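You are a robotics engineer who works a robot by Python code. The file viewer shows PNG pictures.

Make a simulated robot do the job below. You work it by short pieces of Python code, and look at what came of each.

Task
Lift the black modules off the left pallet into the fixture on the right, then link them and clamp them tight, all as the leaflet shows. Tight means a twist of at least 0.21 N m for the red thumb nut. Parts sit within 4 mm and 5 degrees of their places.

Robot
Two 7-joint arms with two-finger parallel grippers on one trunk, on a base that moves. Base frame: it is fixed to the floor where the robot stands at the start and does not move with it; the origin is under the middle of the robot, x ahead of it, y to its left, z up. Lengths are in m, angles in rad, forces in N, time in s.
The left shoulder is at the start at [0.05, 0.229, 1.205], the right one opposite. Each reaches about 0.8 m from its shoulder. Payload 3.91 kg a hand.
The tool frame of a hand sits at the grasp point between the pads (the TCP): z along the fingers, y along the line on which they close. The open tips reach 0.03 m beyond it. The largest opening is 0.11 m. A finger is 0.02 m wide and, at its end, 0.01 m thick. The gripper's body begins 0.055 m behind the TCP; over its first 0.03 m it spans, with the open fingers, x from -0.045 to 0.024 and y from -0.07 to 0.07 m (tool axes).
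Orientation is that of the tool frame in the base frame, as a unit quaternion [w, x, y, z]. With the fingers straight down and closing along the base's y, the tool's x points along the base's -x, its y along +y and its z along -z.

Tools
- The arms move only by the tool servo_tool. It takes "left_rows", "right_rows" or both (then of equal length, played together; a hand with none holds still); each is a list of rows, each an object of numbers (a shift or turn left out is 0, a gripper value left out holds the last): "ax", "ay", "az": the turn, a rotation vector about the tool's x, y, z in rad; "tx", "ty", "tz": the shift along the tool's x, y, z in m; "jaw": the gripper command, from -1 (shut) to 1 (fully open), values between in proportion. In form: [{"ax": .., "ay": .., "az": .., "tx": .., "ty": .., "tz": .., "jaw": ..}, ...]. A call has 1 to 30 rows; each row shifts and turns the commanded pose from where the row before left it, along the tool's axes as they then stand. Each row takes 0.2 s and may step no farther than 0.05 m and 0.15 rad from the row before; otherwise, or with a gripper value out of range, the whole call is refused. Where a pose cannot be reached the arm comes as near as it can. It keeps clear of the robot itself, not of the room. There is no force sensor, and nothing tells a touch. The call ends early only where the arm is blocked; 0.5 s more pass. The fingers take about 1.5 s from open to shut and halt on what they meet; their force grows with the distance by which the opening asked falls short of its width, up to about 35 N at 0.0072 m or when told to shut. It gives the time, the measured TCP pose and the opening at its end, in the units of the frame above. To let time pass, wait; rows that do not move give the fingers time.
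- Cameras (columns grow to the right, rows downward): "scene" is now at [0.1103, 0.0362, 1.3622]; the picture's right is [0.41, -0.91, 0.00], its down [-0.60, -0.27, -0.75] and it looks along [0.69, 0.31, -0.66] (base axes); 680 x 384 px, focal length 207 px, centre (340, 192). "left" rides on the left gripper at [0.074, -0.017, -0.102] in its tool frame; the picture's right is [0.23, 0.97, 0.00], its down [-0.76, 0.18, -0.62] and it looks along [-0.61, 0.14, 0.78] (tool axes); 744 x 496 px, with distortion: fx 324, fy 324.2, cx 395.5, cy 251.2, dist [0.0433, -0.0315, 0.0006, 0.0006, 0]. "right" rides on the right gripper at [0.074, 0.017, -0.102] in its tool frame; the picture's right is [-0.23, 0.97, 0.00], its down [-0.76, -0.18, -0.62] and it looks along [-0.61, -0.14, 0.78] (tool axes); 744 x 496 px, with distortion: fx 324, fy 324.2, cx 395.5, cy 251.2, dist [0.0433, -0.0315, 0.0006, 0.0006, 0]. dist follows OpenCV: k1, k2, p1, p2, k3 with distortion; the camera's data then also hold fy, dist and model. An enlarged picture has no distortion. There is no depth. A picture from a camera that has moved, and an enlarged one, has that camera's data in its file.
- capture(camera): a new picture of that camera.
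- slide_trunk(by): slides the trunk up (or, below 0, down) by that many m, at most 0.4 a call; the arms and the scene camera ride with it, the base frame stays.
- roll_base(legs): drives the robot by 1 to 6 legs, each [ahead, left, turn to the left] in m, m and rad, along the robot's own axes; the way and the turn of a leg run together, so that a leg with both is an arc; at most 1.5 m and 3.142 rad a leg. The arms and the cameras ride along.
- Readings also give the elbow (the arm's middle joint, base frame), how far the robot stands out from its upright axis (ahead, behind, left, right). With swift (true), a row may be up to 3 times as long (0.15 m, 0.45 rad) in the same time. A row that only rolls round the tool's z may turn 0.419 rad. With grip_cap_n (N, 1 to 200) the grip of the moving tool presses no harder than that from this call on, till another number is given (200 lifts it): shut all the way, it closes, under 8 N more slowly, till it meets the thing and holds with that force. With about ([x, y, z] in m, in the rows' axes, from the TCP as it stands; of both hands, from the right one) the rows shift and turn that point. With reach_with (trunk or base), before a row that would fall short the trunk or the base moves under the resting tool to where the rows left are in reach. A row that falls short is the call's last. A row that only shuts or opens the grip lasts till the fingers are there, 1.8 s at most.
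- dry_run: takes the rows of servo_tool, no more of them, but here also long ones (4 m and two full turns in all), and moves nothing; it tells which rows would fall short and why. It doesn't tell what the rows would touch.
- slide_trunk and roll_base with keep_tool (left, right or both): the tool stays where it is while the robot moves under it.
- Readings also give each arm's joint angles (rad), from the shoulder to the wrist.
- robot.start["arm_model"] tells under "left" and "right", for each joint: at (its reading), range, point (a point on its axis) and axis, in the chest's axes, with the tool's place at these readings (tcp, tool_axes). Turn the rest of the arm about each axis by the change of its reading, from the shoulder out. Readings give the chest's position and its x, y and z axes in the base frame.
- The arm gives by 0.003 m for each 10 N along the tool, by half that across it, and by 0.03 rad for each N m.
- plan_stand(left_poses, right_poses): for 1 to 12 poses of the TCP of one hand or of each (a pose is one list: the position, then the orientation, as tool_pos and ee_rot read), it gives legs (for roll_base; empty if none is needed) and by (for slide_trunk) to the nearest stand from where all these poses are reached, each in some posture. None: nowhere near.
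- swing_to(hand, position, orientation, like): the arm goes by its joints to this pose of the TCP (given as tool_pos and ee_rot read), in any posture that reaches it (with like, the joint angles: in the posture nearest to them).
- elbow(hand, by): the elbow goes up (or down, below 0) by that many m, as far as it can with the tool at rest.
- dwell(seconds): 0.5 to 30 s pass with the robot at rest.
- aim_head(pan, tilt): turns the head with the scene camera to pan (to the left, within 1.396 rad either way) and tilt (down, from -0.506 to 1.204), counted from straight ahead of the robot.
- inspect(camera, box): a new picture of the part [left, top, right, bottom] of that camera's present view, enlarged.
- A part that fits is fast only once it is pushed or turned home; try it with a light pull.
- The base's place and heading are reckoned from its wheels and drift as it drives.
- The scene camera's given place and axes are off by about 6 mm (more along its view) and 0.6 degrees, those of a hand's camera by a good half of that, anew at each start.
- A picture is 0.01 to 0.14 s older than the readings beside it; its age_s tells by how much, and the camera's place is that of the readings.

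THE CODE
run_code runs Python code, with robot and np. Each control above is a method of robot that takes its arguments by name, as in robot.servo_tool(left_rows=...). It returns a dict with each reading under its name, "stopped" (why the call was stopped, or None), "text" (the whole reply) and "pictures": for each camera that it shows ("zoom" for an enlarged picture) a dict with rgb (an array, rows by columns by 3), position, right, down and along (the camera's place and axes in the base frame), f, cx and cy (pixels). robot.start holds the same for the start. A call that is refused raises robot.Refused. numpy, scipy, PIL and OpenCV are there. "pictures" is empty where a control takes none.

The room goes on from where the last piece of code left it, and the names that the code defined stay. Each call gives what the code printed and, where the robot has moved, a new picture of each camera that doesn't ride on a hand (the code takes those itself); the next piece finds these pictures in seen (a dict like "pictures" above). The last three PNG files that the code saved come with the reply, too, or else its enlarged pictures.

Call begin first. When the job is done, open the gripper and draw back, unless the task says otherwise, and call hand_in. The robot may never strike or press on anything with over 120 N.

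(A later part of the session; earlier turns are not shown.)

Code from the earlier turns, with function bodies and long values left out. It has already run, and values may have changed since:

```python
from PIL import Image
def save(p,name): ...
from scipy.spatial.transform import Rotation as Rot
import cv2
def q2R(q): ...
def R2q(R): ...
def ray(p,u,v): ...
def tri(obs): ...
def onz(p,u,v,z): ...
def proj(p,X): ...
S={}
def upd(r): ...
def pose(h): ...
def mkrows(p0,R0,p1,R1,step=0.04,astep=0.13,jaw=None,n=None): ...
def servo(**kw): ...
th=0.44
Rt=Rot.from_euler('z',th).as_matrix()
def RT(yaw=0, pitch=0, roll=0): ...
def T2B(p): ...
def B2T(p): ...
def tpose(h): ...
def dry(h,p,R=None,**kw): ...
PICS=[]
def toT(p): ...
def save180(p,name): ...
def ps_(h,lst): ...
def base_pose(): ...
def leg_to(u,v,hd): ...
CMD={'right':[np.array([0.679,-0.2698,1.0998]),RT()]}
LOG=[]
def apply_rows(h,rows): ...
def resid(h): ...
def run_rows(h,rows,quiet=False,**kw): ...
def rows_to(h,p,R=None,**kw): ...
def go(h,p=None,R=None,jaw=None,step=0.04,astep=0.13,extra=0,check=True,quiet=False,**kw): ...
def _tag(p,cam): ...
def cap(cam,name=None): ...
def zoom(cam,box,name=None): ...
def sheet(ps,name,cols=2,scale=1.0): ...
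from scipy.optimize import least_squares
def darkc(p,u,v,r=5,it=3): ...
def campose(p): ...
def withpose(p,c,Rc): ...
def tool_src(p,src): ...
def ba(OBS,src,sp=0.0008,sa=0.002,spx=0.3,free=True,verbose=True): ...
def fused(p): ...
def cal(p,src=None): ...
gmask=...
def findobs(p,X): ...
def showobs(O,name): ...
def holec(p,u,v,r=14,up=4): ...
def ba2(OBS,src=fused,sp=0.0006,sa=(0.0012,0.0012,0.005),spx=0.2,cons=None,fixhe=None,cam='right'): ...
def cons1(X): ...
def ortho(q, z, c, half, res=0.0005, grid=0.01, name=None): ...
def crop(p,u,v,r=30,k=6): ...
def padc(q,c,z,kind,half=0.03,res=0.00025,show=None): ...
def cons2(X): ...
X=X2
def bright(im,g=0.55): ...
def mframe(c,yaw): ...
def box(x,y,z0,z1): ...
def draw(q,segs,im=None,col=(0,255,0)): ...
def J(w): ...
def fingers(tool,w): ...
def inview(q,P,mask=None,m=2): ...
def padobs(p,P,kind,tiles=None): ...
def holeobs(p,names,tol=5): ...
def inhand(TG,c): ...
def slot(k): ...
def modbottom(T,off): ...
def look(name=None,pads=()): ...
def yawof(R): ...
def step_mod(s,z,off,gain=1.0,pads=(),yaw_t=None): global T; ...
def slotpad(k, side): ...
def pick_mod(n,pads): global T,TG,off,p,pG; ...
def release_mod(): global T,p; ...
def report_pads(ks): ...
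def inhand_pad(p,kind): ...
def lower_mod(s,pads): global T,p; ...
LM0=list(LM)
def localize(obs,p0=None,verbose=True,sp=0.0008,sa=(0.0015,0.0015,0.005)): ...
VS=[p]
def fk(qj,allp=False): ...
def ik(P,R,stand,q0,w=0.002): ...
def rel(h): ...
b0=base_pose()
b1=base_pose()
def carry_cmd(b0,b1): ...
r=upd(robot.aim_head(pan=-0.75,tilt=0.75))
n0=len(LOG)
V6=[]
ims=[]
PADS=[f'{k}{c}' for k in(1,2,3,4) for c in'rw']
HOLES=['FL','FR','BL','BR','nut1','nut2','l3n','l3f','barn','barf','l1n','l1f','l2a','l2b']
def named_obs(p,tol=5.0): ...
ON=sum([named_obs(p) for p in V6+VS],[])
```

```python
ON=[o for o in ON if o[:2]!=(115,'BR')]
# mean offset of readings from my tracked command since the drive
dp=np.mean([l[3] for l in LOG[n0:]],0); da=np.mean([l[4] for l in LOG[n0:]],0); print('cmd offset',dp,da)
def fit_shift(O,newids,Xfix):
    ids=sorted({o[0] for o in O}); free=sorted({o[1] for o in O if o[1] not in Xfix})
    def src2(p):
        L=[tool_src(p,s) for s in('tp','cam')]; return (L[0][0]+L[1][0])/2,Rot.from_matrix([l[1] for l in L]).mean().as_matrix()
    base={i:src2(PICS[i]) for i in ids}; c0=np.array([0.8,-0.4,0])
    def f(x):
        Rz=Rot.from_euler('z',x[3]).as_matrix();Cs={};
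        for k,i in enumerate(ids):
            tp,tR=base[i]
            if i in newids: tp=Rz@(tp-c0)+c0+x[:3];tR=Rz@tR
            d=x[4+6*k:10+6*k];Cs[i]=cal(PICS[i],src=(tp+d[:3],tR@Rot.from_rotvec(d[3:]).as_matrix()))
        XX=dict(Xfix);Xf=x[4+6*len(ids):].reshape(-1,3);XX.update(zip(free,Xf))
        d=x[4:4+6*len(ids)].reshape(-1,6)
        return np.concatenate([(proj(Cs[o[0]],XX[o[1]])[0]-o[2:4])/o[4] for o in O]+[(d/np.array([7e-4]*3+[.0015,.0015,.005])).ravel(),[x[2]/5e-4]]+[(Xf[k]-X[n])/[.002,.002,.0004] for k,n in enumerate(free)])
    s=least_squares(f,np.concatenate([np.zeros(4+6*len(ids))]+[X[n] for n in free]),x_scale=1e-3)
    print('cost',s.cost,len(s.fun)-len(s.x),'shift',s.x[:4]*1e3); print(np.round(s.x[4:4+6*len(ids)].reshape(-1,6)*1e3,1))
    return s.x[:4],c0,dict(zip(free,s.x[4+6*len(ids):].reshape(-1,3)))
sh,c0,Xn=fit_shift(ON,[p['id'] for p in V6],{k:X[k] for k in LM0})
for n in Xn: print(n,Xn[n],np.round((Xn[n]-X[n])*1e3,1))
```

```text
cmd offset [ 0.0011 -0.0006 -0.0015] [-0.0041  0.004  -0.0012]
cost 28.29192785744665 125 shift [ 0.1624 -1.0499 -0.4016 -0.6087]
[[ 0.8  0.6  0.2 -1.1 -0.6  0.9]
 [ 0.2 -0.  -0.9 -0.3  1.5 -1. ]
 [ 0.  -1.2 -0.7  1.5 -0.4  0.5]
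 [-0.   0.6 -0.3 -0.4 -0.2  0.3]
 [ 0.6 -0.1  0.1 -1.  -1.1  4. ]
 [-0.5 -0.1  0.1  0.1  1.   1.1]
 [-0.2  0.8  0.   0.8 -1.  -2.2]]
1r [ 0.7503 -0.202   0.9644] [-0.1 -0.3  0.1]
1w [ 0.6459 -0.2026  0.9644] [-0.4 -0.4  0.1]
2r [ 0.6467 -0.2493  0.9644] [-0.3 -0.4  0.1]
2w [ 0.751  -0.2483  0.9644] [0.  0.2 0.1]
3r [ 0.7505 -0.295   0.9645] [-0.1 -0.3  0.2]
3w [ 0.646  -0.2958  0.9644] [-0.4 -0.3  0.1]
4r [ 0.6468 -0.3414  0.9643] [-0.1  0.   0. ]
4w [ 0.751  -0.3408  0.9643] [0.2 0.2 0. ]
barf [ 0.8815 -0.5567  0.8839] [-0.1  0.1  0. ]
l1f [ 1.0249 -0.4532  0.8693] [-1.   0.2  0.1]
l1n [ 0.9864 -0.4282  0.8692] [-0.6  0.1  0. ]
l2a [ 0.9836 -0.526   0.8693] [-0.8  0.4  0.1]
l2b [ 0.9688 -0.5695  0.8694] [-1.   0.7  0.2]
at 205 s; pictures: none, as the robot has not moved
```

```python
X.update(Xn)
T0=np.zeros(3)
def apply_shift(sh,c0):
    global Rt,T0,th
    Rz=Rot.from_euler('z',sh[3]).as_matrix()
    T0=Rz@(T0-c0)+c0+sh[:3]; Rt=Rt@Rz.T; th=th-sh[3]
    for h in CMD: CMD[h]=[Rz@(CMD[h][0]-c0)+c0+sh[:3],Rz@CMD[h][1]]
def T2B(p): return Rt@(np.array(p,float)-T0)
def B2T(p): return Rt.T@np.array(p,float)+T0
def toT(p):
    q=dict(p); q['position']=B2T(p['position'])
    for k in('right','down','along'): q[k]=Rt.T@np.array(p[k],float)
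    return q
CMD['right']=[CMD['right'][0]+dp,Rot.from_rotvec(da).as_matrix()@CMD['right'][1]]
apply_shift(sh,c0)
LM=list(HOLES)
def link(a,b):
    d=X[b]-X[a]; return (X[a]+X[b])/2,np.arctan2(d[1],d[0])
c3,a3=link('l3n','l3f'); R3=RT(a3-1.5*np.pi,0.2)
cont=np.array([c3[0],c3[1],0.8635]); G3=cont-R3[:,2]*0.0248; print(G3,'tip z',(G3+R3[:,2]*0.03)[2])
go('right',[0.78,-0.46,1.12],RT(-3.0),jaw=J(0.086))
go('right',[0.84,-0.46,1.08],RT(-4.6,0.1))
go('right',G3-R3[:,2]*0.07,R3,step=0.02)
p,T=look('a.png')
```

```text
[ 0.8622 -0.3925  0.8878] tip z 0.8584036537952255
right cmd [ 0.78 -0.46  1.12] res mm [-0.4  2.5 -1.7] mrad [-0.  0. -2.] w 0.086 t 207.5
right cmd [ 0.84 -0.46  1.08] res mm [0.9 0.1 0.7] mrad [-3.1 -1.4  1.8] w 0.086 t 210.5
right cmd [ 0.8615 -0.4064  0.9564] res mm [ 0.2 -1.  -0. ] mrad [-0.2 -3.4  1.5] w 0.086 t 212.3
pic 116 right a.png
  loc [ 0.8621 -0.4074  0.9557] vs cmd mm [ 0.6 -1.  -0.7] mrad [-0.6 -1.2 -1.1] used 3 of 6
at 212 s; pictures: scene, a.png
```

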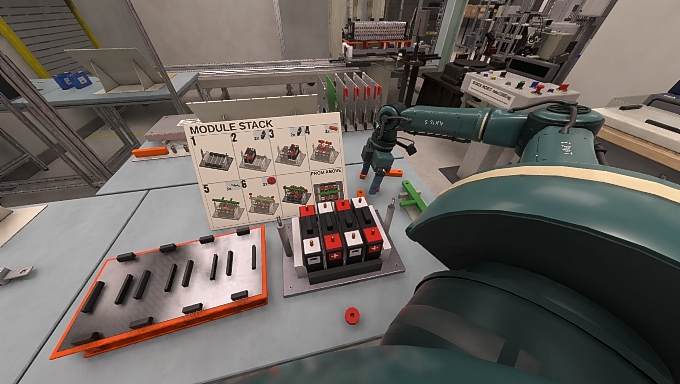

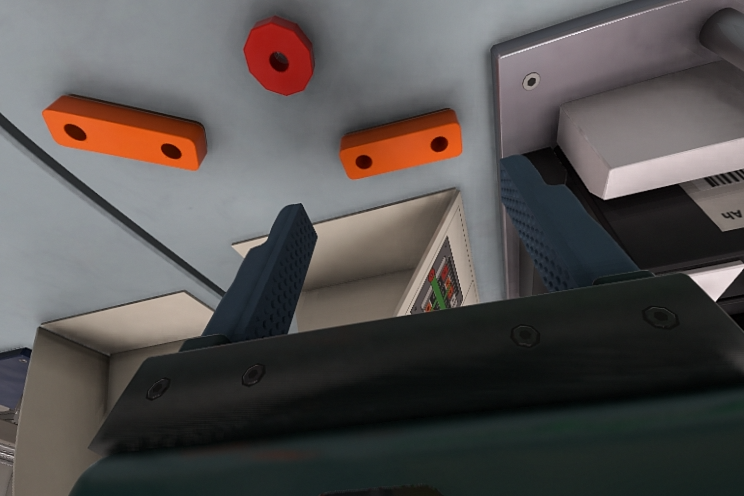

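```python
def holeobs(p,names,tol=5):
    out=[];q=cal(p)
    for n in names:
        if (X[n]-q['position'])@q['along']<0.03 or not inview(q,X[n],m=8): continue
        u,v=proj(q,X[n])[0]; dist=np.linalg.norm(X[n]-q['position'])
        if n in('FL','FR','BL','BR'):
            g=p['rgb'].astype(np.float32).max(2); k=max(1,0.25/dist); g=cv2.GaussianBlur(g,(0,0),1.0*k)-cv2.GaussianBlur(g,(0,0),2.5*k)
            x0,y0=int(round(u)),int(round(v)); w=g[y0-tol:y0+tol+1,x0-tol:x0+tol+1]; iy,ix=np.unravel_index(w.argmin(),w.shape)
            if w.min()>-6: continue
            c=darkc(p,x0-tol+ix,y0-tol+iy,int(round(3*k)))
        else: c=holec(p,u,v,r=int(0.009*324/dist+3))
        if c is not None and np.hypot(c[0]-u,c[1]-v)<0.005*324/dist+2: out.append((p,X[n],c[0],c[1],0.3))
    return out
def approach(G,Rg,d,gain=0.8,step=0.012,pads=(),rot=0.0):
    # move to G - d*z_tool, corrected by the last measured offset
    global p,T
    e=T[0]-CMD['right'][0]
    R=None
    if rot: R=Rot.from_rotvec(-rot*Rot.from_matrix(T[1]@Rg.T).as_rotvec()).as_matrix()@CMD['right'][1]
    tgt=G-Rg[:,2]*d
    go('right',tgt-gain*e,R,step=step,quiet=True)
    p,T=look(pads=pads)
    print('  err mm',np.round((T[0]-tgt)*1e3,1),'mrad',np.round(Rot.from_matrix(T[1]@Rg.T).as_rotvec()*1e3,1))
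p,T=look()
approach(G3,R3,0.025); save(p,'a.png')
approach(G3,R3,0.004,step=0.008); save(p,'b.png')
z=zoom('scene',[335,120,425,215],'c.png')
```

```text
loc [ 0.8622 -0.407   0.9557] vs cmd mm [ 0.7 -0.6 -0.7] mrad [-1.3 -0.8 -3. ] used 6 of 7
  loc [ 0.8631 -0.3966  0.9119] vs cmd mm [ 1.6  0.4 -1. ] mrad [-0.8 -2.4 -2.8] used 3 of 4
  err mm [ 1.1  0.9 -0.4] mrad [-0.8 -2.4 -2.8]
  loc [ 0.863  -0.3927  0.8971] vs cmd mm [2.1 0.8 4.6] mrad [ -0.  -13.8  -7.2] used 1 of 2
  err mm [0.8 0.6 5.4] mrad [ -0.  -13.8  -7.2]
pic 120 scene zoom c.png
at 215 s; pictures: scene, a.png, b.png, c.png
```

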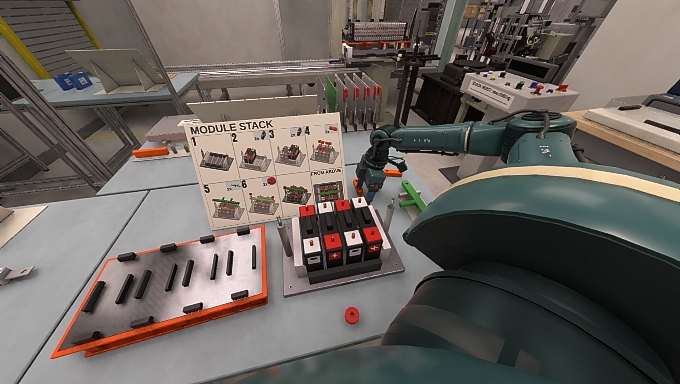

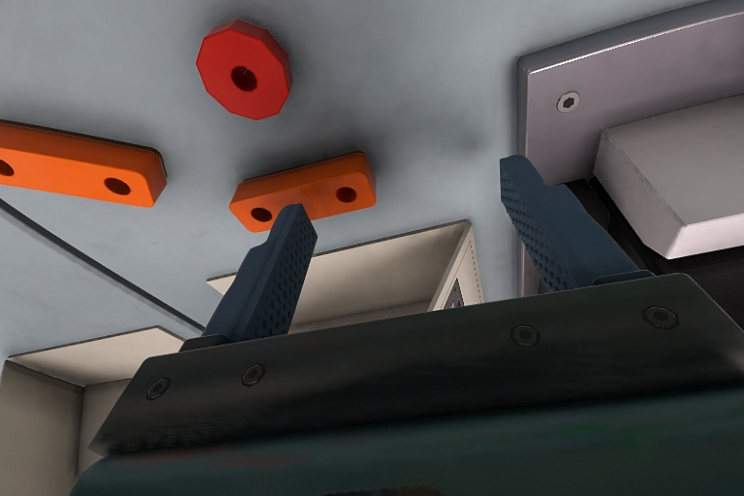

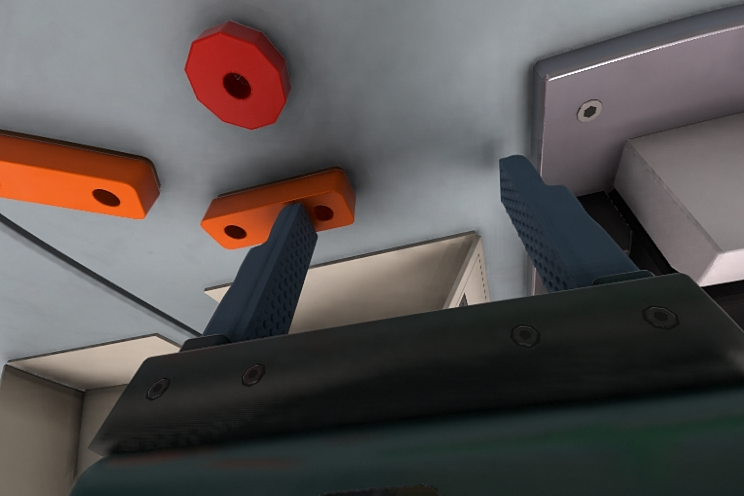

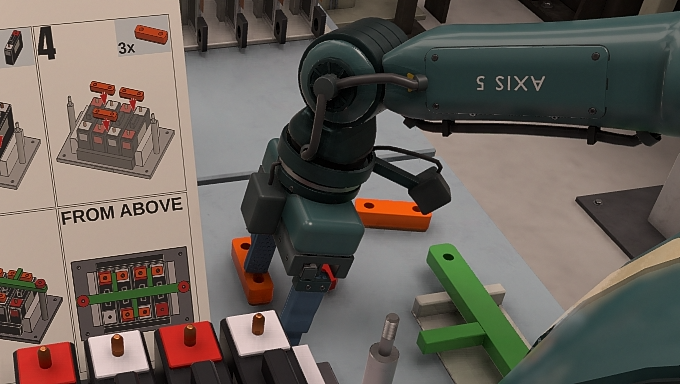

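```python
go('right',CMD['right'][0]-R3[:,2]*0.06,step=0.015)
LM=[n for n in HOLES if not n.startswith('l3')]
p,T=look('a.png')
print([ (l[1],np.round(l[3]*1e3,1)) for l in LOG[-4:]])
q=cal(p,src=T)
ortho(q,0.8692,(0.90,-0.41),(0.10,0.08),res=0.00025,grid=0.01,name='b.png');
```

```text
right cmd [ 0.8603 -0.4055  0.9513] res mm [-0.5 -0.7 -3.1] mrad [ 1.7 -2.3  0.5] w 0.0859 t 216.1
pic 121 right a.png
  loc [ 0.8601 -0.4057  0.9492] vs cmd mm [-0.2 -0.2 -2.1] mrad [ 1.3 -0.5 -5.3] used 4 of 5
[(array([ 0.8615, -0.4064,  0.9564]), array([ 0.2, -1. , -0. ])), (array([ 0.8615, -0.397 ,  0.9129]), array([ 1.1,  0.5, -0.6])), (array([ 0.8609, -0.3936,  0.8925]), array([3. , 0.4, 7. ])), (array([ 0.8603, -0.4055,  0.9513]), array([-0.5, -0.7, -3.1]))]
at 216 s; pictures: scene, a.png, b.png
```

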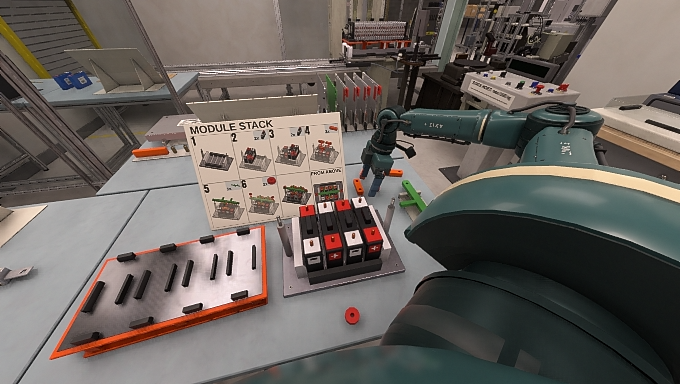

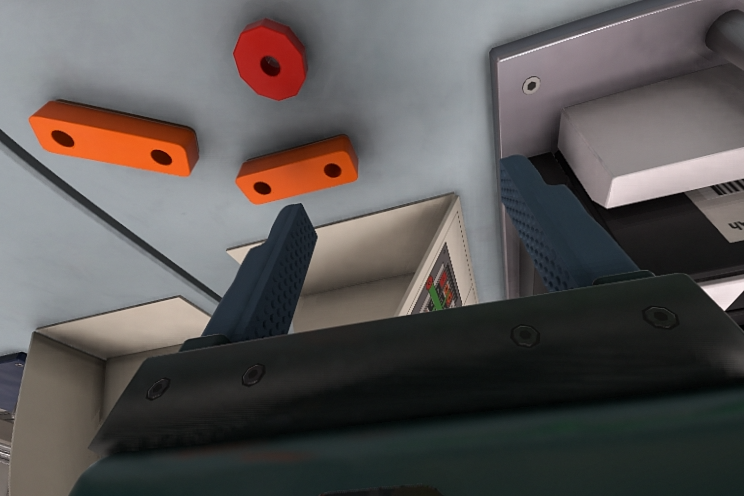

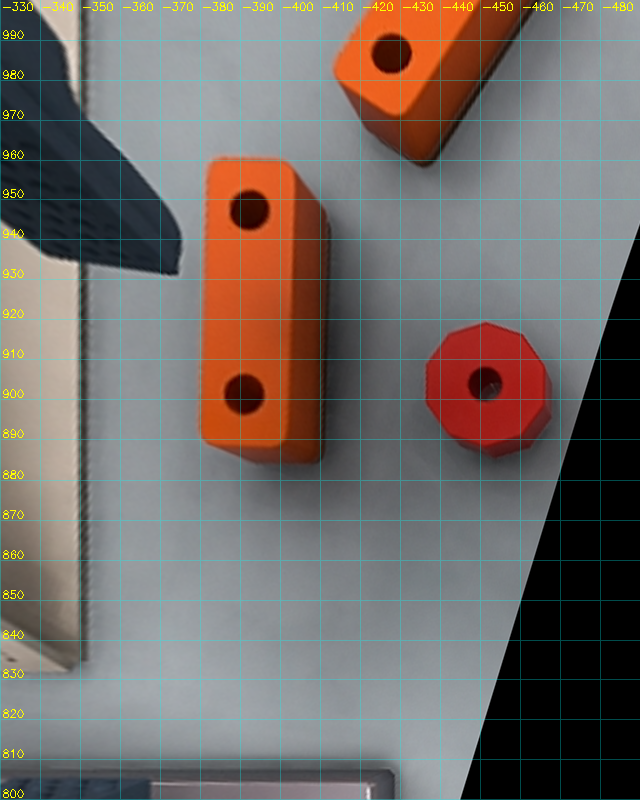

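```python
def find_hole(p,T,P):
    q=cal(p,src=T); u,v=proj(q,P)[0]; dist=np.linalg.norm(P-q['position'])
    if not inview(q,P,m=5): return None
    c=holec(p,u,v,r=int(0.009*324/dist+3))
    return None if c is None else onz(q,*c,P[2])
def check_holes(names,tol=0.002):
    for n in names:
        h=find_hole(p,T,X[n]); print('  ',n,None if h is None else np.round((h-X[n])*1e3,1))
        if h is None or np.linalg.norm(h-X[n])>tol: raise Exception('target not where expected: '+n)
X['l3n']=find_hole(p,T,np.array([0.9012,-0.391,0.8692]));X['l3f']=find_hole(p,T,np.array([0.9475,-0.3923,0.8692]));print(X['l3n'],X['l3f'])
LM=list(HOLES)
c3,a3=link('l3n','l3f'); R3=RT(a3-1.5*np.pi,0.2)
G3=np.array([c3[0],c3[1],0.8635])-R3[:,2]*0.0248
go('right',G3-R3[:,2]*0.06,R3,step=0.02,jaw=J(0.084)); p,T=look(); check_holes(['l3n','l3f'])
approach(G3,R3,0.025); check_holes(['l3n','l3f']); save(p,'a.png')
approach(G3,R3,0.014,step=0.006); check_holes(['l3n','l3f']); save(p,'b.png')
z=zoom('scene',[335,120,425,215],'c.png')
```

```text
[ 0.9013 -0.3912  0.8692] [ 0.9474 -0.3925  0.8692]
right cmd [ 0.9239 -0.4087  0.9466] res mm [-1.3  2.5 -0.9] mrad [ 1.8  3.2 -5.2] w 0.0842 t 217.3
  loc [ 0.9255 -0.4072  0.9465] vs cmd mm [ 1.7  1.5 -0.1] mrad [  0.9   3.2 -13.5] used 5 of 7
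   l3n [-0.  0.  0.]
   l3f [-0. -0.  0.]
  loc [ 0.9229 -0.4042  0.9101] vs cmd mm [ 0.2 -1.2 -2.3] mrad [ 0.2  2.1 -6.2] used 6 of 6
  err mm [-1.2 -2.4 -2.2] mrad [ 0.2  2.1 -6.2]
   l3n [-0.   0.2  0. ]
   l3f [0.  0.1 0. ]
  loc [ 0.9249 -0.3975  0.9023] vs cmd mm [ 0.9  1.1 -1.1] mrad [-0.   1.  -6.1] used 5 of 5
  err mm [0.7 2.1 0.8] mrad [-0.   1.  -6.1]
   l3n [0.  0.1 0. ]
   l3f [0. 0. 0.]
pic 125 scene zoom c.png
at 219 s; pictures: scene, a.png, b.png, c.png
```

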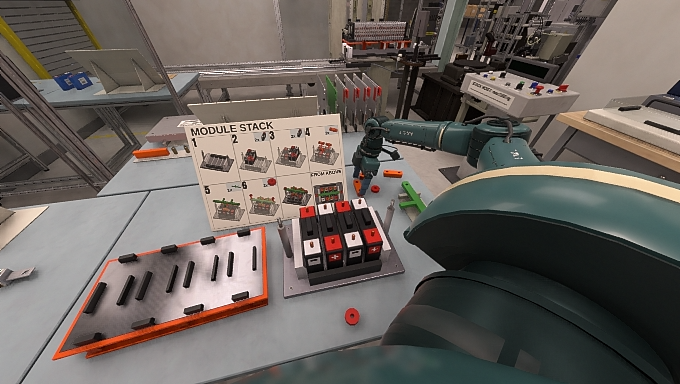

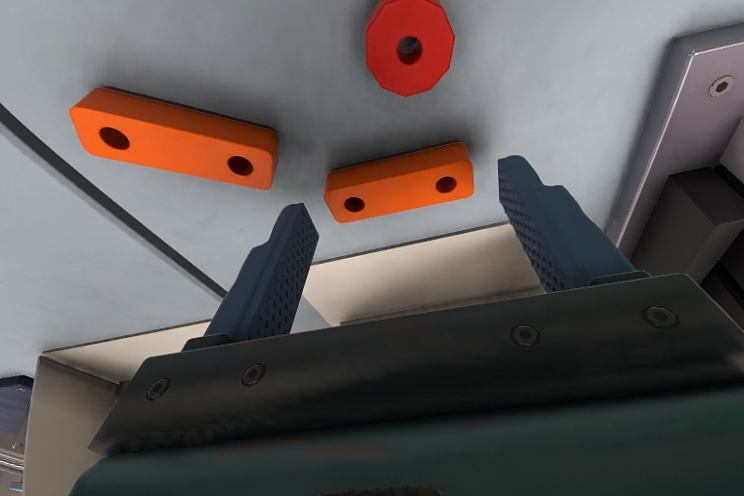

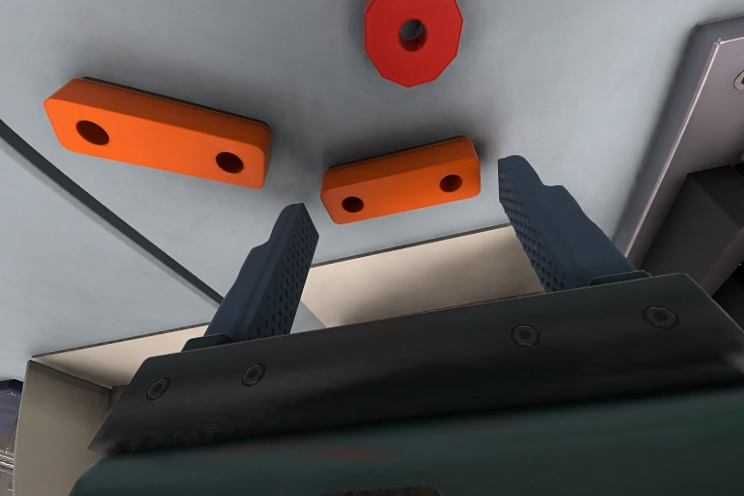

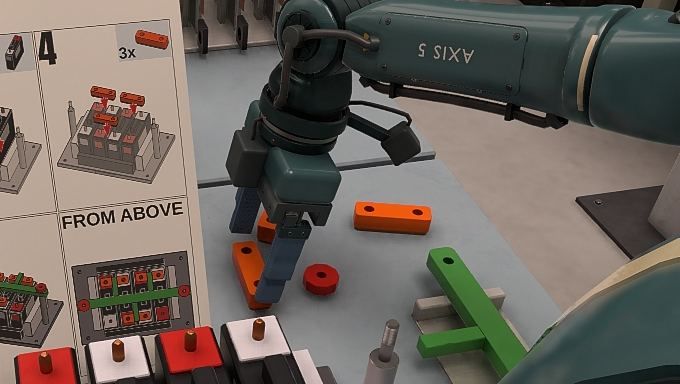

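```python
approach(G3,R3,0.0,gain=0.5,step=0.005); check_holes(['l3n','l3f'])
run_rows('right',[dict(jaw=-1),{},{}])
LM=[n for n in HOLES if not n.startswith('l3')]
pG,TG=look('a.png')
hs=[find_hole(pG,TG,X[n]) for n in('l3n','l3f')]; print(hs,np.linalg.norm(hs[0]-hs[1]))
HL=np.array([inhand(TG,h) for h in hs]); print(HL)
go('right',CMD['right'][0]+[0,-0.005,0.04],step=0.01)
p,T=look('b.png')
print([find_hole(dict(pG,rgb=p['rgb']),TG,h)-h for h in hs])
```

```text
loc [ 0.9253 -0.3966  0.8877] vs cmd mm [ 1.5  0.8 -0.6] mrad [-0.1  2.3 -7.4] used 4 of 4
  err mm [ 1.1  0.2 -0.1] mrad [-0.1  2.3 -7.4]
   l3n [0.  0.1 0. ]
   l3f [0.1 0.  0. ]
right cmd [ 0.9238 -0.3974  0.8883] res mm [ 0.6  2.2 -0.7] mrad [-0.7 -1.1 -0. ] w 0.0711 t 221.1
pic 127 right a.png
  loc [ 0.9253 -0.3964  0.888 ] vs cmd mm [ 1.6  0.9 -0.4] mrad [-0.   1.7 -6.8] used 3 of 3
[array([ 0.902 , -0.3911,  0.8692]), array([ 0.9482, -0.3925,  0.8692])] 0.04621811771380624
[[-0.0007  0.0235  0.0193]
 [-0.001  -0.0227  0.0193]]
right cmd [ 0.9238 -0.4024  0.9283] res mm [-1.   0.1 -0.2] mrad [0.  1.6 0.2] w 0.0711 t 222.5
pic 128 right b.png
  loc [ 0.9245 -0.402   0.9275] vs cmd mm [ 0.7  0.3 -0.8] mrad [ 0.4  2.  -4.5] used 4 of 4
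[array([0., 0., 0.]), array([-0.,  0.,  0.])]
at 223 s; pictures: scene, a.png, b.png
```

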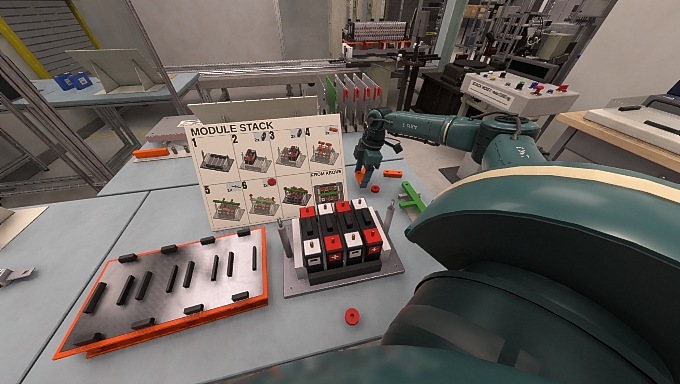

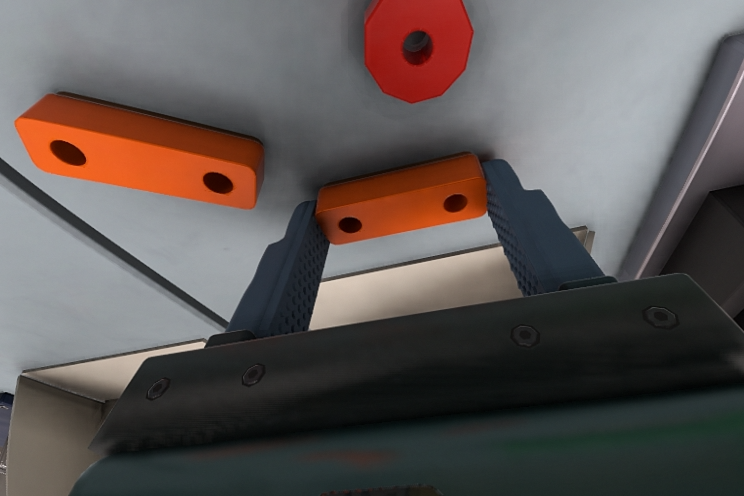

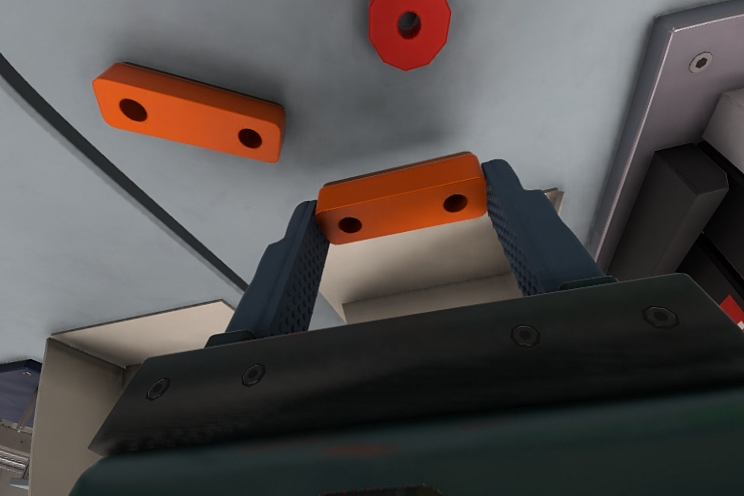

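```python
def place_pose(HL,Rgrasp,A,B):
    d0=Rgrasp@(HL[1]-HL[0]); d1=B-A
    R=Rot.from_euler('z',np.arctan2(d1[1],d1[0])-np.arctan2(d0[1],d0[0])).as_matrix()@Rgrasp
    return (A+B)/2-R@HL.mean(0),R
up=np.array([0,0,0.015])
A,B=X['1r']+up,X['2w']+up
G,Rg=place_pose(HL,TG[1],A,B); print(G,Rg)
go('right',[0.90,-0.45,1.0],step=0.025)
go('right',[0.81,-0.47,1.10],RT(-3.2,0.1))
go('right',[0.80,-0.47,1.10],RT(-1.6,0.1))
go('right',[0.78,-0.42,1.10],RT(-0.2,0.15))
go('right',[G[0],G[1],1.09],Rg)
go('right',G+[0,0,0.04],step=0.015)
LM=['FL','FR','BL','BR','nut2','barn','barf']
def hole_err(T,HL,tg): return np.array([T[0]+T[1]@h-t for h,t in zip(HL,tg)])
p,T=look('a.png',pads=PADS); print(np.round(hole_err(T,HL,(A,B))*1e3,1))
print([find_hole(dict(pG,rgb=p['rgb']),TG,h)-h for h in hs])
z=zoom('scene',[280,165,400,275],'c.png')
```

```text
[ 0.746  -0.2256  0.9981] [[-0.98   -0.0087  0.1986]
 [-0.0082  1.      0.0035]
 [-0.1986  0.0017 -0.9801]]
right cmd [ 0.9  -0.45  1.  ] res mm [2.  1.4 0.1] mrad [-0.7 -1.1 -0. ] w 0.0711 t 223.8
right cmd [ 0.81 -0.47  1.1 ] res mm [ 0.1  1.8 -3.5] mrad [ 2.9 -0.8  0.7] w 0.0711 t 226.6
right cmd [ 0.8  -0.47  1.1 ] res mm [ 0.5  1.2 -2.3] mrad [1.8 0.2 0.6] w 0.0711 t 229.5
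right cmd [ 0.78 -0.42  1.1 ] res mm [-0.3  1.3 -0.4] mrad [-2.   1.5  4.5] w 0.0711 t 232.1
right cmd [ 0.746  -0.2256  1.09  ] res mm [-3.2  2.4 -0.4] mrad [-2.4 -1.3 -1.4] w 0.0711 t 233.7
right cmd [ 0.746  -0.2256  1.0381] res mm [-1.2  1.8 -1.7] mrad [-4.3 -0.9 -1.6] w 0.0711 t 234.9
pic 129 right a.png
  loc [ 0.7452 -0.2248  1.0371] vs cmd mm [-0.7  0.7 -1. ] mrad [-1.8 -1.4 -3.8] used 5 of 5
[[-0.6  0.6 39. ]
 [-0.8  0.7 39. ]]
[array([-0.0001,  0.0001,  0.    ]), array([-0.0002, -0.    ,  0.    ])]
pic 130 scene zoom c.png
at 235 s; pictures: scene, a.png, c.png
```

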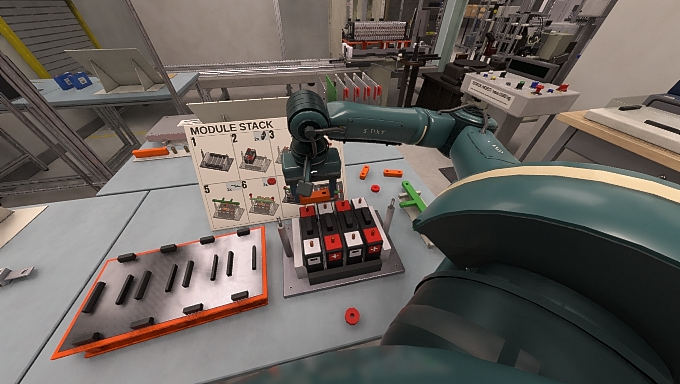

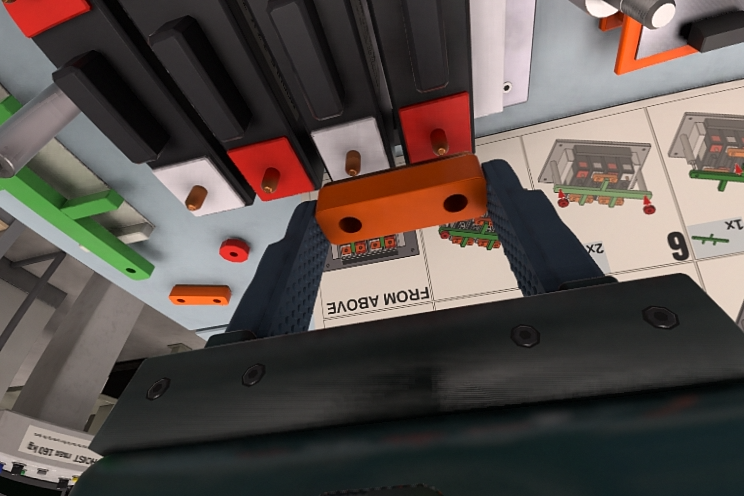

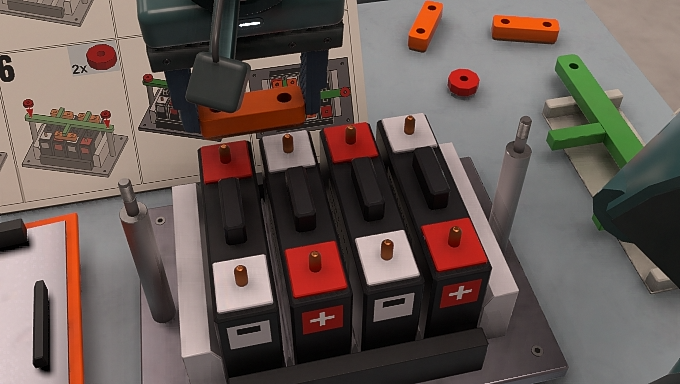

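```python
def lower_part(G,HL,tg,steps,pads=PADS,zlim=0.003):
    global p,T
    for dz,g in steps:
        e=hole_err(T,HL,tg).mean(0)
        Pn=CMD['right'][0]-g*np.array([e[0],e[1],0]); Pn[2]=G[2]+dz
        go('right',Pn,step=0.005,quiet=True)
        p,T=look(pads=pads); E=hole_err(T,HL,tg)
        print(' dz',dz,'holes mm',np.round(E*1e3,1).tolist(),'read',np.round(resid('right')[0]*1e3,1))
        if E[:,2].mean()-dz>zlim: print('  held up'); return False
    return True
lower_part(G,HL,(A,B),[(0.021,0.6),(0.014,0.5),(0.008,0.3),(0.003,0.2),(0.0,0)])
save(p,'a.png'); z=zoom('scene',[280,165,400,275],'c.png')
print([find_hole(dict(pG,rgb=p['rgb']),TG,h) for h in hs],hs)
```

```text
loc [ 0.747  -0.2255  1.018 ] vs cmd mm [ 0.6  0.5 -1.1] mrad [-1.7 -1.5 -3.2] used 4 of 4
 dz 0.021 holes mm [[1.1, 0.0, 19.8], [0.9, 0.1, 19.9]] read [0.3 1.8 0.5]
  loc [ 0.7463 -0.2255  1.0116] vs cmd mm [ 0.4  0.5 -0.5] mrad [-2.9 -1.8 -3.7] used 5 of 6
 dz 0.014 holes mm [[0.4, -0.1, 13.4], [0.2, -0.0, 13.5]] read [ 0.   1.  -0.7]
  loc [ 0.7464 -0.225   1.0053] vs cmd mm [ 0.6  1.  -0.8] mrad [-0.9 -1.3 -3.9] used 3 of 5
 dz 0.008 holes mm [[0.5, 0.5, 7.2], [0.4, 0.6, 7.2]] read [ 1.3  0.9 -1. ]
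  loc [ 0.7479 -0.2264  1.0028] vs cmd mm [ 2.2 -0.3  1.7] mrad [-3.3 -2.9 -4.5] used 4 of 5
 dz 0.003 holes mm [[2.1, -1.0, 4.6], [1.9, -0.9, 4.7]] read [1.4 1.  3.6]
  loc [ 0.7474 -0.2271  1.0027] vs cmd mm [ 1.7 -1.   4.6] mrad [-0.4 -4.5 -4.5] used 2 of 3
 dz 0.0 holes mm [[1.6, -1.6, 4.6], [1.4, -1.5, 4.6]] read [1.2 1.1 6.7]
  held up
pic 136 scene zoom c.png
[array([ 0.9019, -0.3909,  0.8692]), array([ 0.948 , -0.3924,  0.8692])] [array([ 0.902 , -0.3911,  0.8692]), array([ 0.9482, -0.3925,  0.8692])]
at 239 s; pictures: scene, a.png, c.png
```

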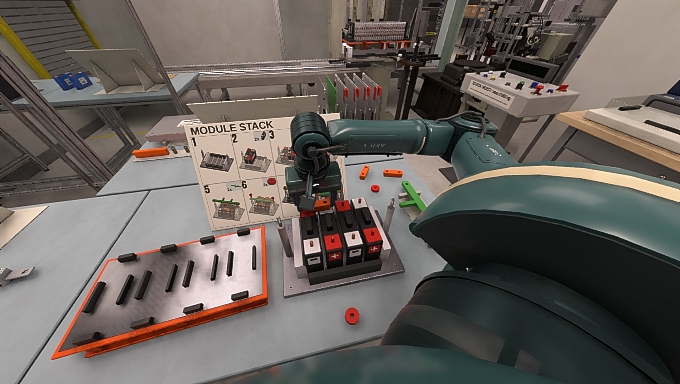

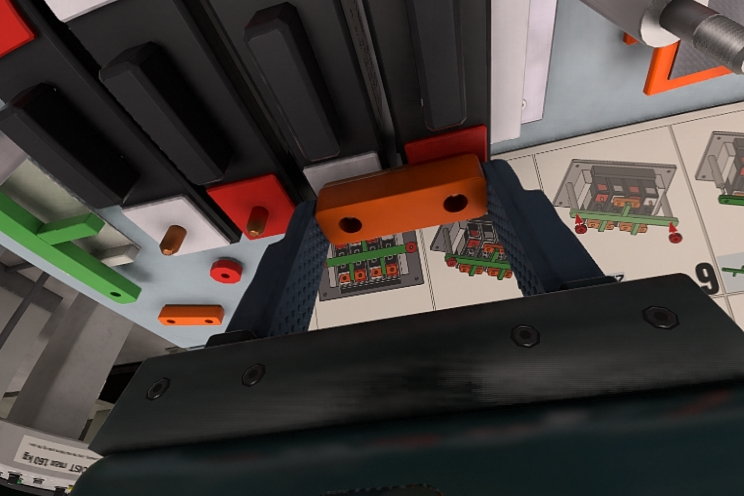

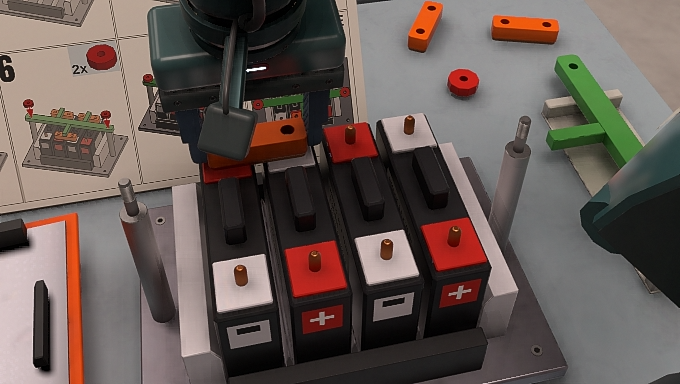

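```python
go('right',CMD['right'][0]+[0,0,0.003])
p,T=look(pads=PADS); print(np.round(hole_err(T,HL,(A,B))*1e3,1))
z=zoom('right',[290,110,510,257],'a.png'); q=cal(z,src=T)
cL=T[0]+T[1]@HL.mean(0); F=mframe(cL,np.pi/2+0.008)
im=draw(q,[F(s) for s in box(0.036,0.011,-0.015,0)],bright(z['rgb'],0.7))
Image.fromarray(im).save('b.png')
z=zoom('scene',[295,190,345,220],'c.png')
```

```text
right cmd [ 0.7457 -0.2261  1.0011] res mm [1.3 1.1 3.7] mrad [-1.3 -5.6 -1.3] w 0.0711 t 238.9
  loc [ 0.7461 -0.2252  1.0046] vs cmd mm [0.4 0.8 3.5] mrad [-1.8 -4.9 -2.8] used 4 of 6
[[0.3 0.2 6.5]
 [0.1 0.3 6.5]]
pic 138 right zoom a.png
pic 139 scene zoom c.png
at 239 s; pictures: scene, a.png, b.png, c.png
```

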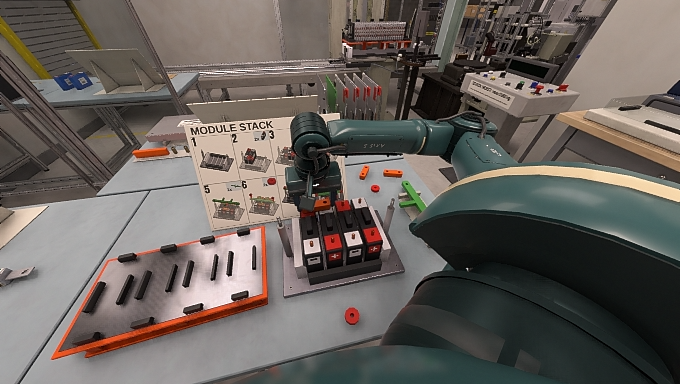

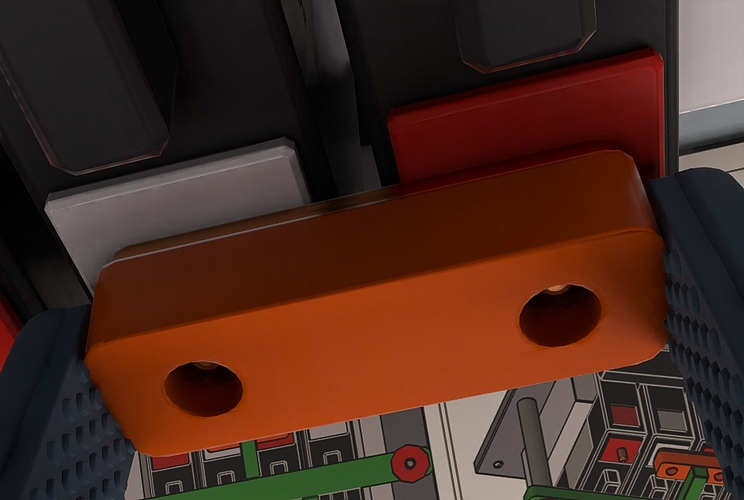

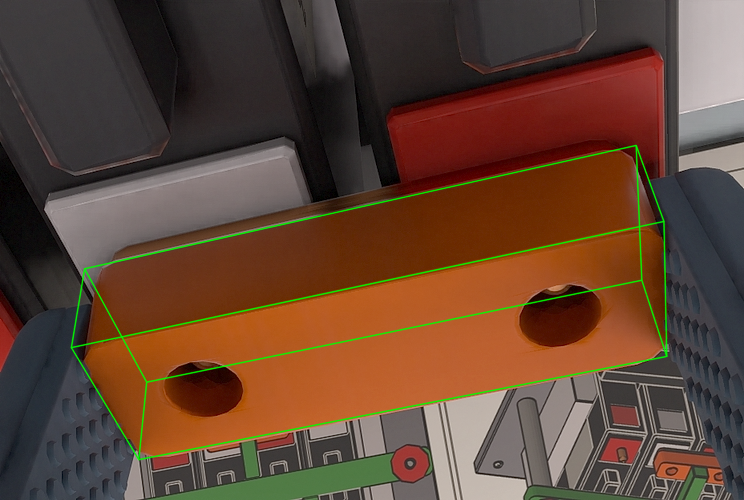

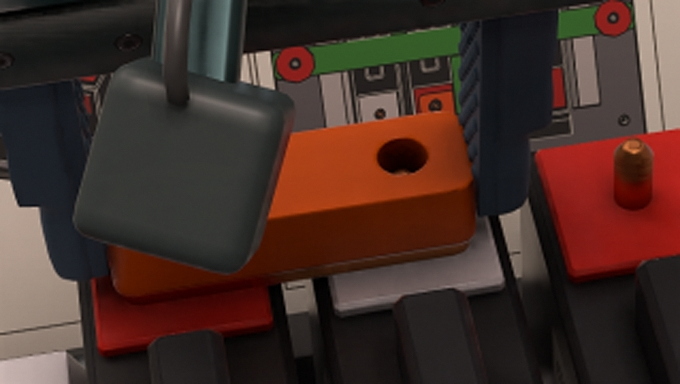

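```python
go('right',CMD['right'][0]+[0,0,0.002],quiet=True)
run_rows('right',[dict(jaw=J(0.084)),{}])
go('right',CMD['right'][0]+[0,0,0.05],step=0.012)
p,T=look('a.png',pads=PADS); pA,TA=p,T
z=zoom('scene',[290,185,360,230],'c.png')
go('right',[0.76,-0.33,1.08],RT(-0.9,-0.1))
p,T=look('b.png',pads=PADS)
for P in(A,B):
    P=P+[0,0,0.0045]; o=[]
    for pp,TT in((pA,TA),(p,T)):
        h=find_hole(pp,TT,P); print(None if h is None else np.round((h-P)*1e3,1))
```

```text
right cmd [ 0.7457 -0.2261  1.0031] res mm [ 0.2  0.6 -0.5] mrad [-1.3 -5.6 -1.3] w 0.084 t 240.1
right cmd [ 0.7457 -0.2261  1.0531] res mm [-1.3 -0.1 -0.1] mrad [ 0.7 -6.1 -1.1] w 0.084 t 241.5
pic 140 right a.png
  loc [ 0.7454 -0.2264  1.0528] vs cmd mm [-0.3 -0.3 -0.3] mrad [ 0.2 -3.8 -2.8] used 4 of 4
pic 141 scene zoom c.png
right cmd [ 0.76 -0.33  1.08] res mm [1.7 1.5 0.7] mrad [ 1.8 -3.2  2.8] w 0.084 t 243.6
pic 142 right b.png
  loc [ 0.762  -0.3295  1.081 ] vs cmd mm [2.  0.5 1. ] mrad [ 1.5 -2.9 -0.3] used 6 of 6
[ 2.  -0.2  0. ]
None
[ 1.6 -0.6  0. ]
None
at 244 s; pictures: scene, a.png, c.png, b.png
```

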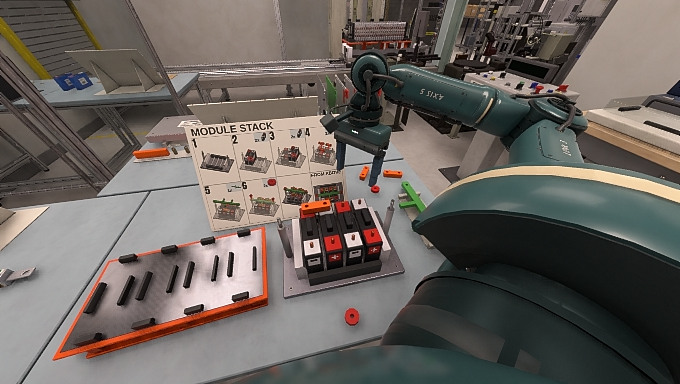

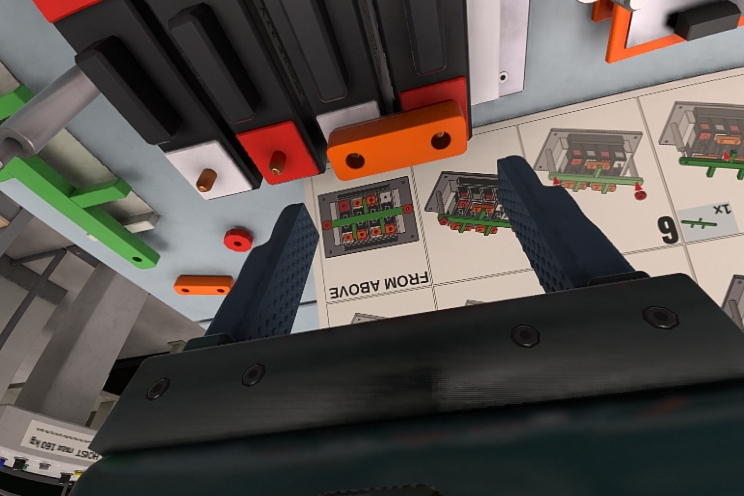

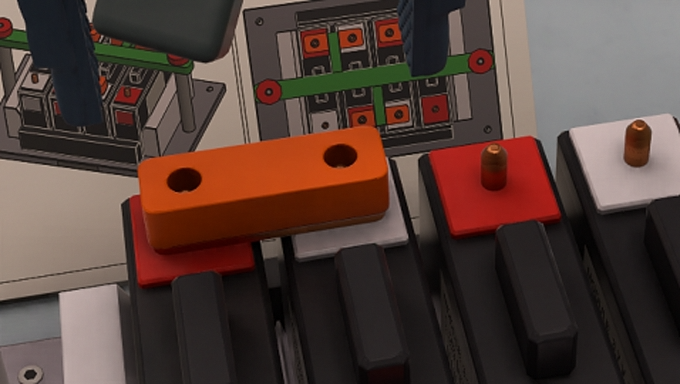

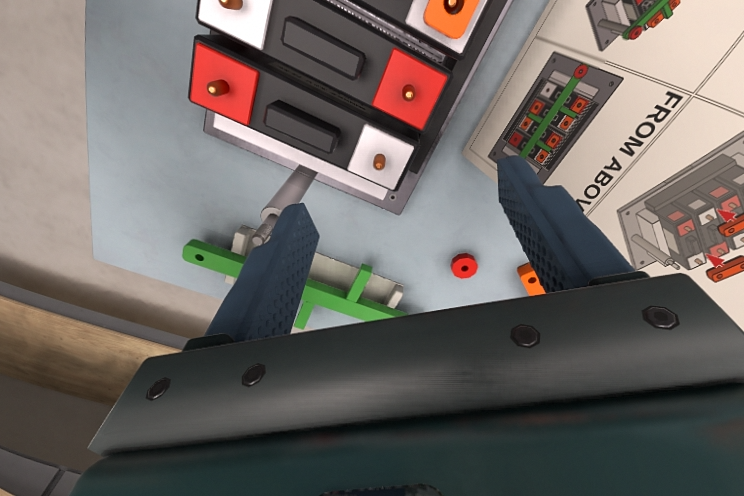

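```python
def Cq(i):
    pp=PICS[i]; return cal(pp,src=pp['T']) if 'T' in pp else cal(pp)
sheet([crop(PICS[116],231,245,15,8),crop(PICS[112],618,122,15,8),crop(PICS[113],672,62,15,8),crop(PICS[121],226,250,15,8),crop(PICS[118],207,281,15,8)],'a.png',cols=5)
print(tri([(Cq(116),231,245),(Cq(112),618,122),(Cq(113),672,62),(Cq(121),226,250),(Cq(118),207,281)]))
go('right',[0.72,-0.24,1.08],RT(-1.3,-0.1))
p,T=look('b.png',pads=PADS)
z=zoom('right',[400,0,600,133],'c.png')
```

```text
(array([ 1.0277, -0.3297,  0.8472]), [0.0007, 0.0013, 0.0011, 0.0009, 0.0008])
right cmd [ 0.72 -0.24  1.08] res mm [ 0.8  0.4 -0.2] mrad [-2.2 -5.1  2.6] w 0.084 t 244.9
pic 143 right b.png
  loc [ 0.7217 -0.2394  1.0799] vs cmd mm [ 1.7  0.6 -0.1] mrad [-1.7 -3.  -2. ] used 6 of 7
pic 144 right zoom c.png
at 245 s; pictures: scene, a.png, b.png, c.png
```

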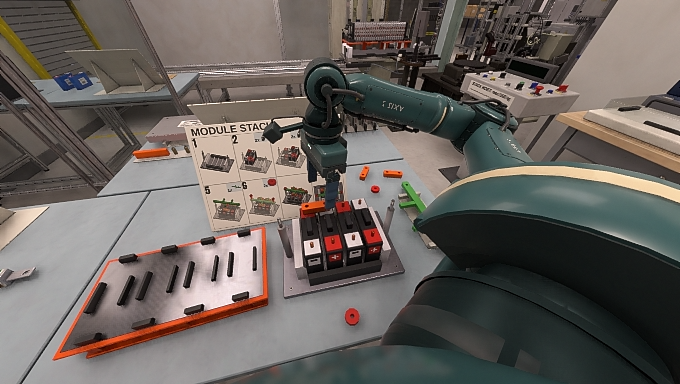

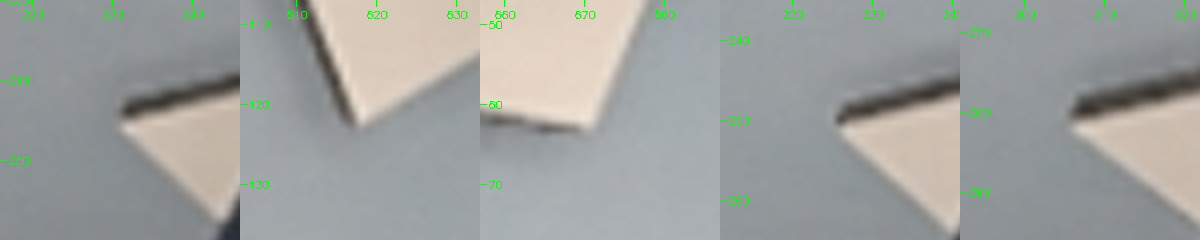

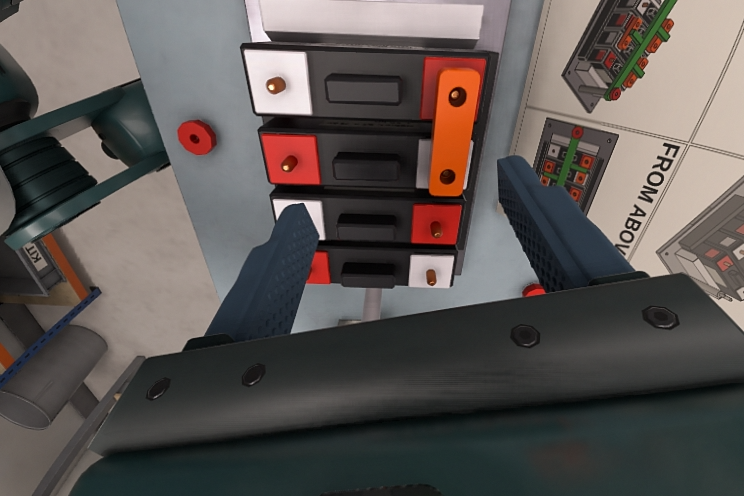

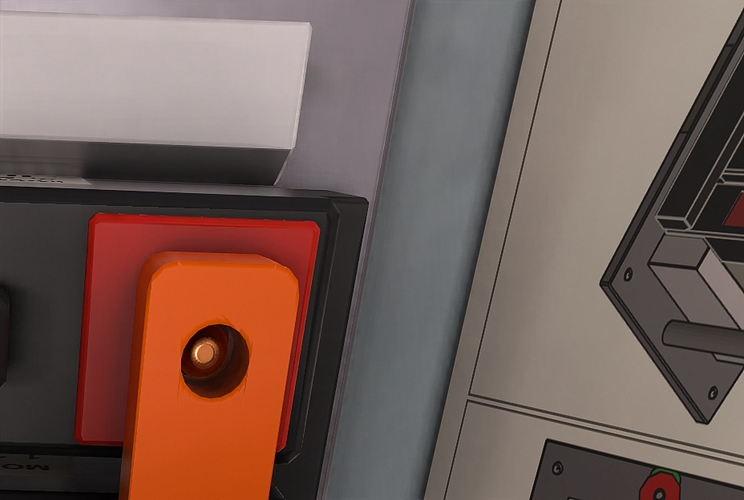

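```python
up=np.array([0,0,0.0215])
PADS=['1w','2r','3w','4r','3r','4w']
LM=['FL','FR','BL','BR','nut2','barn','barf','l1n','l1f','l2a','l2b']
c2,a2=link('l2b','l2a'); R2=RT(a2-np.pi/2); G2=np.array([c2[0],c2[1],0.886]); print(G2,a2-np.pi/2)
go('right',[0.78,-0.45,1.09],RT(-0.6),jaw=J(0.086))
go('right',G2+[0,0,0.08],R2,step=0.03); p,T=look('a.png'); check_holes(['l2a','l2b'])
approach(G2,R2,0.04,gain=0.5); check_holes(['l2a','l2b'])
approach(G2,R2,0.019,gain=0.5,step=0.008); check_holes(['l2a','l2b']); save(p,'b.png')
```

```text
[ 0.9762 -0.5477  0.886 ] -0.32761020972952726
right cmd [ 0.78 -0.45  1.09] res mm [-1.6 -2.4 -3. ] mrad [ 4.5 -0.3 -0.7] w 0.0862 t 246.6
right cmd [ 0.9762 -0.5477  0.966 ] res mm [-0.2 -2.  -0.6] mrad [ 3.  -3.4 -5. ] w 0.0862 t 248.9
pic 145 right a.png
  loc [ 0.9763 -0.5487  0.9659] vs cmd mm [ 0.1 -1.  -0.1] mrad [ 1.5 -1.9 -7.6] used 4 of 4
   l2a [0.  0.1 0. ]
   l2b [ 0.  -0.1  0. ]
  loc [ 0.9774 -0.5481  0.9237] vs cmd mm [ 1.3 -0.9 -2.4] mrad [ 0.7 -3.2 -7.8] used 4 of 4
  err mm [ 1.2 -0.4 -2.3] mrad [ 0.7 -3.2 -7.8]
   l2a [0.  0.1 0. ]
   l2b [ 0.  -0.1  0. ]
  loc [ 0.9766 -0.5464  0.9039] vs cmd mm [ 1.   0.8 -2.3] mrad [ 0.5 -3.3 -8.4] used 4 of 4
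  err mm [ 0.3  1.3 -1.1] mrad [ 0.5 -3.3 -8.4]
   l2a [0. 0. 0.]
   l2b [ 0.  -0.1  0. ]
at 251 s; pictures: scene, a.png, b.png
```

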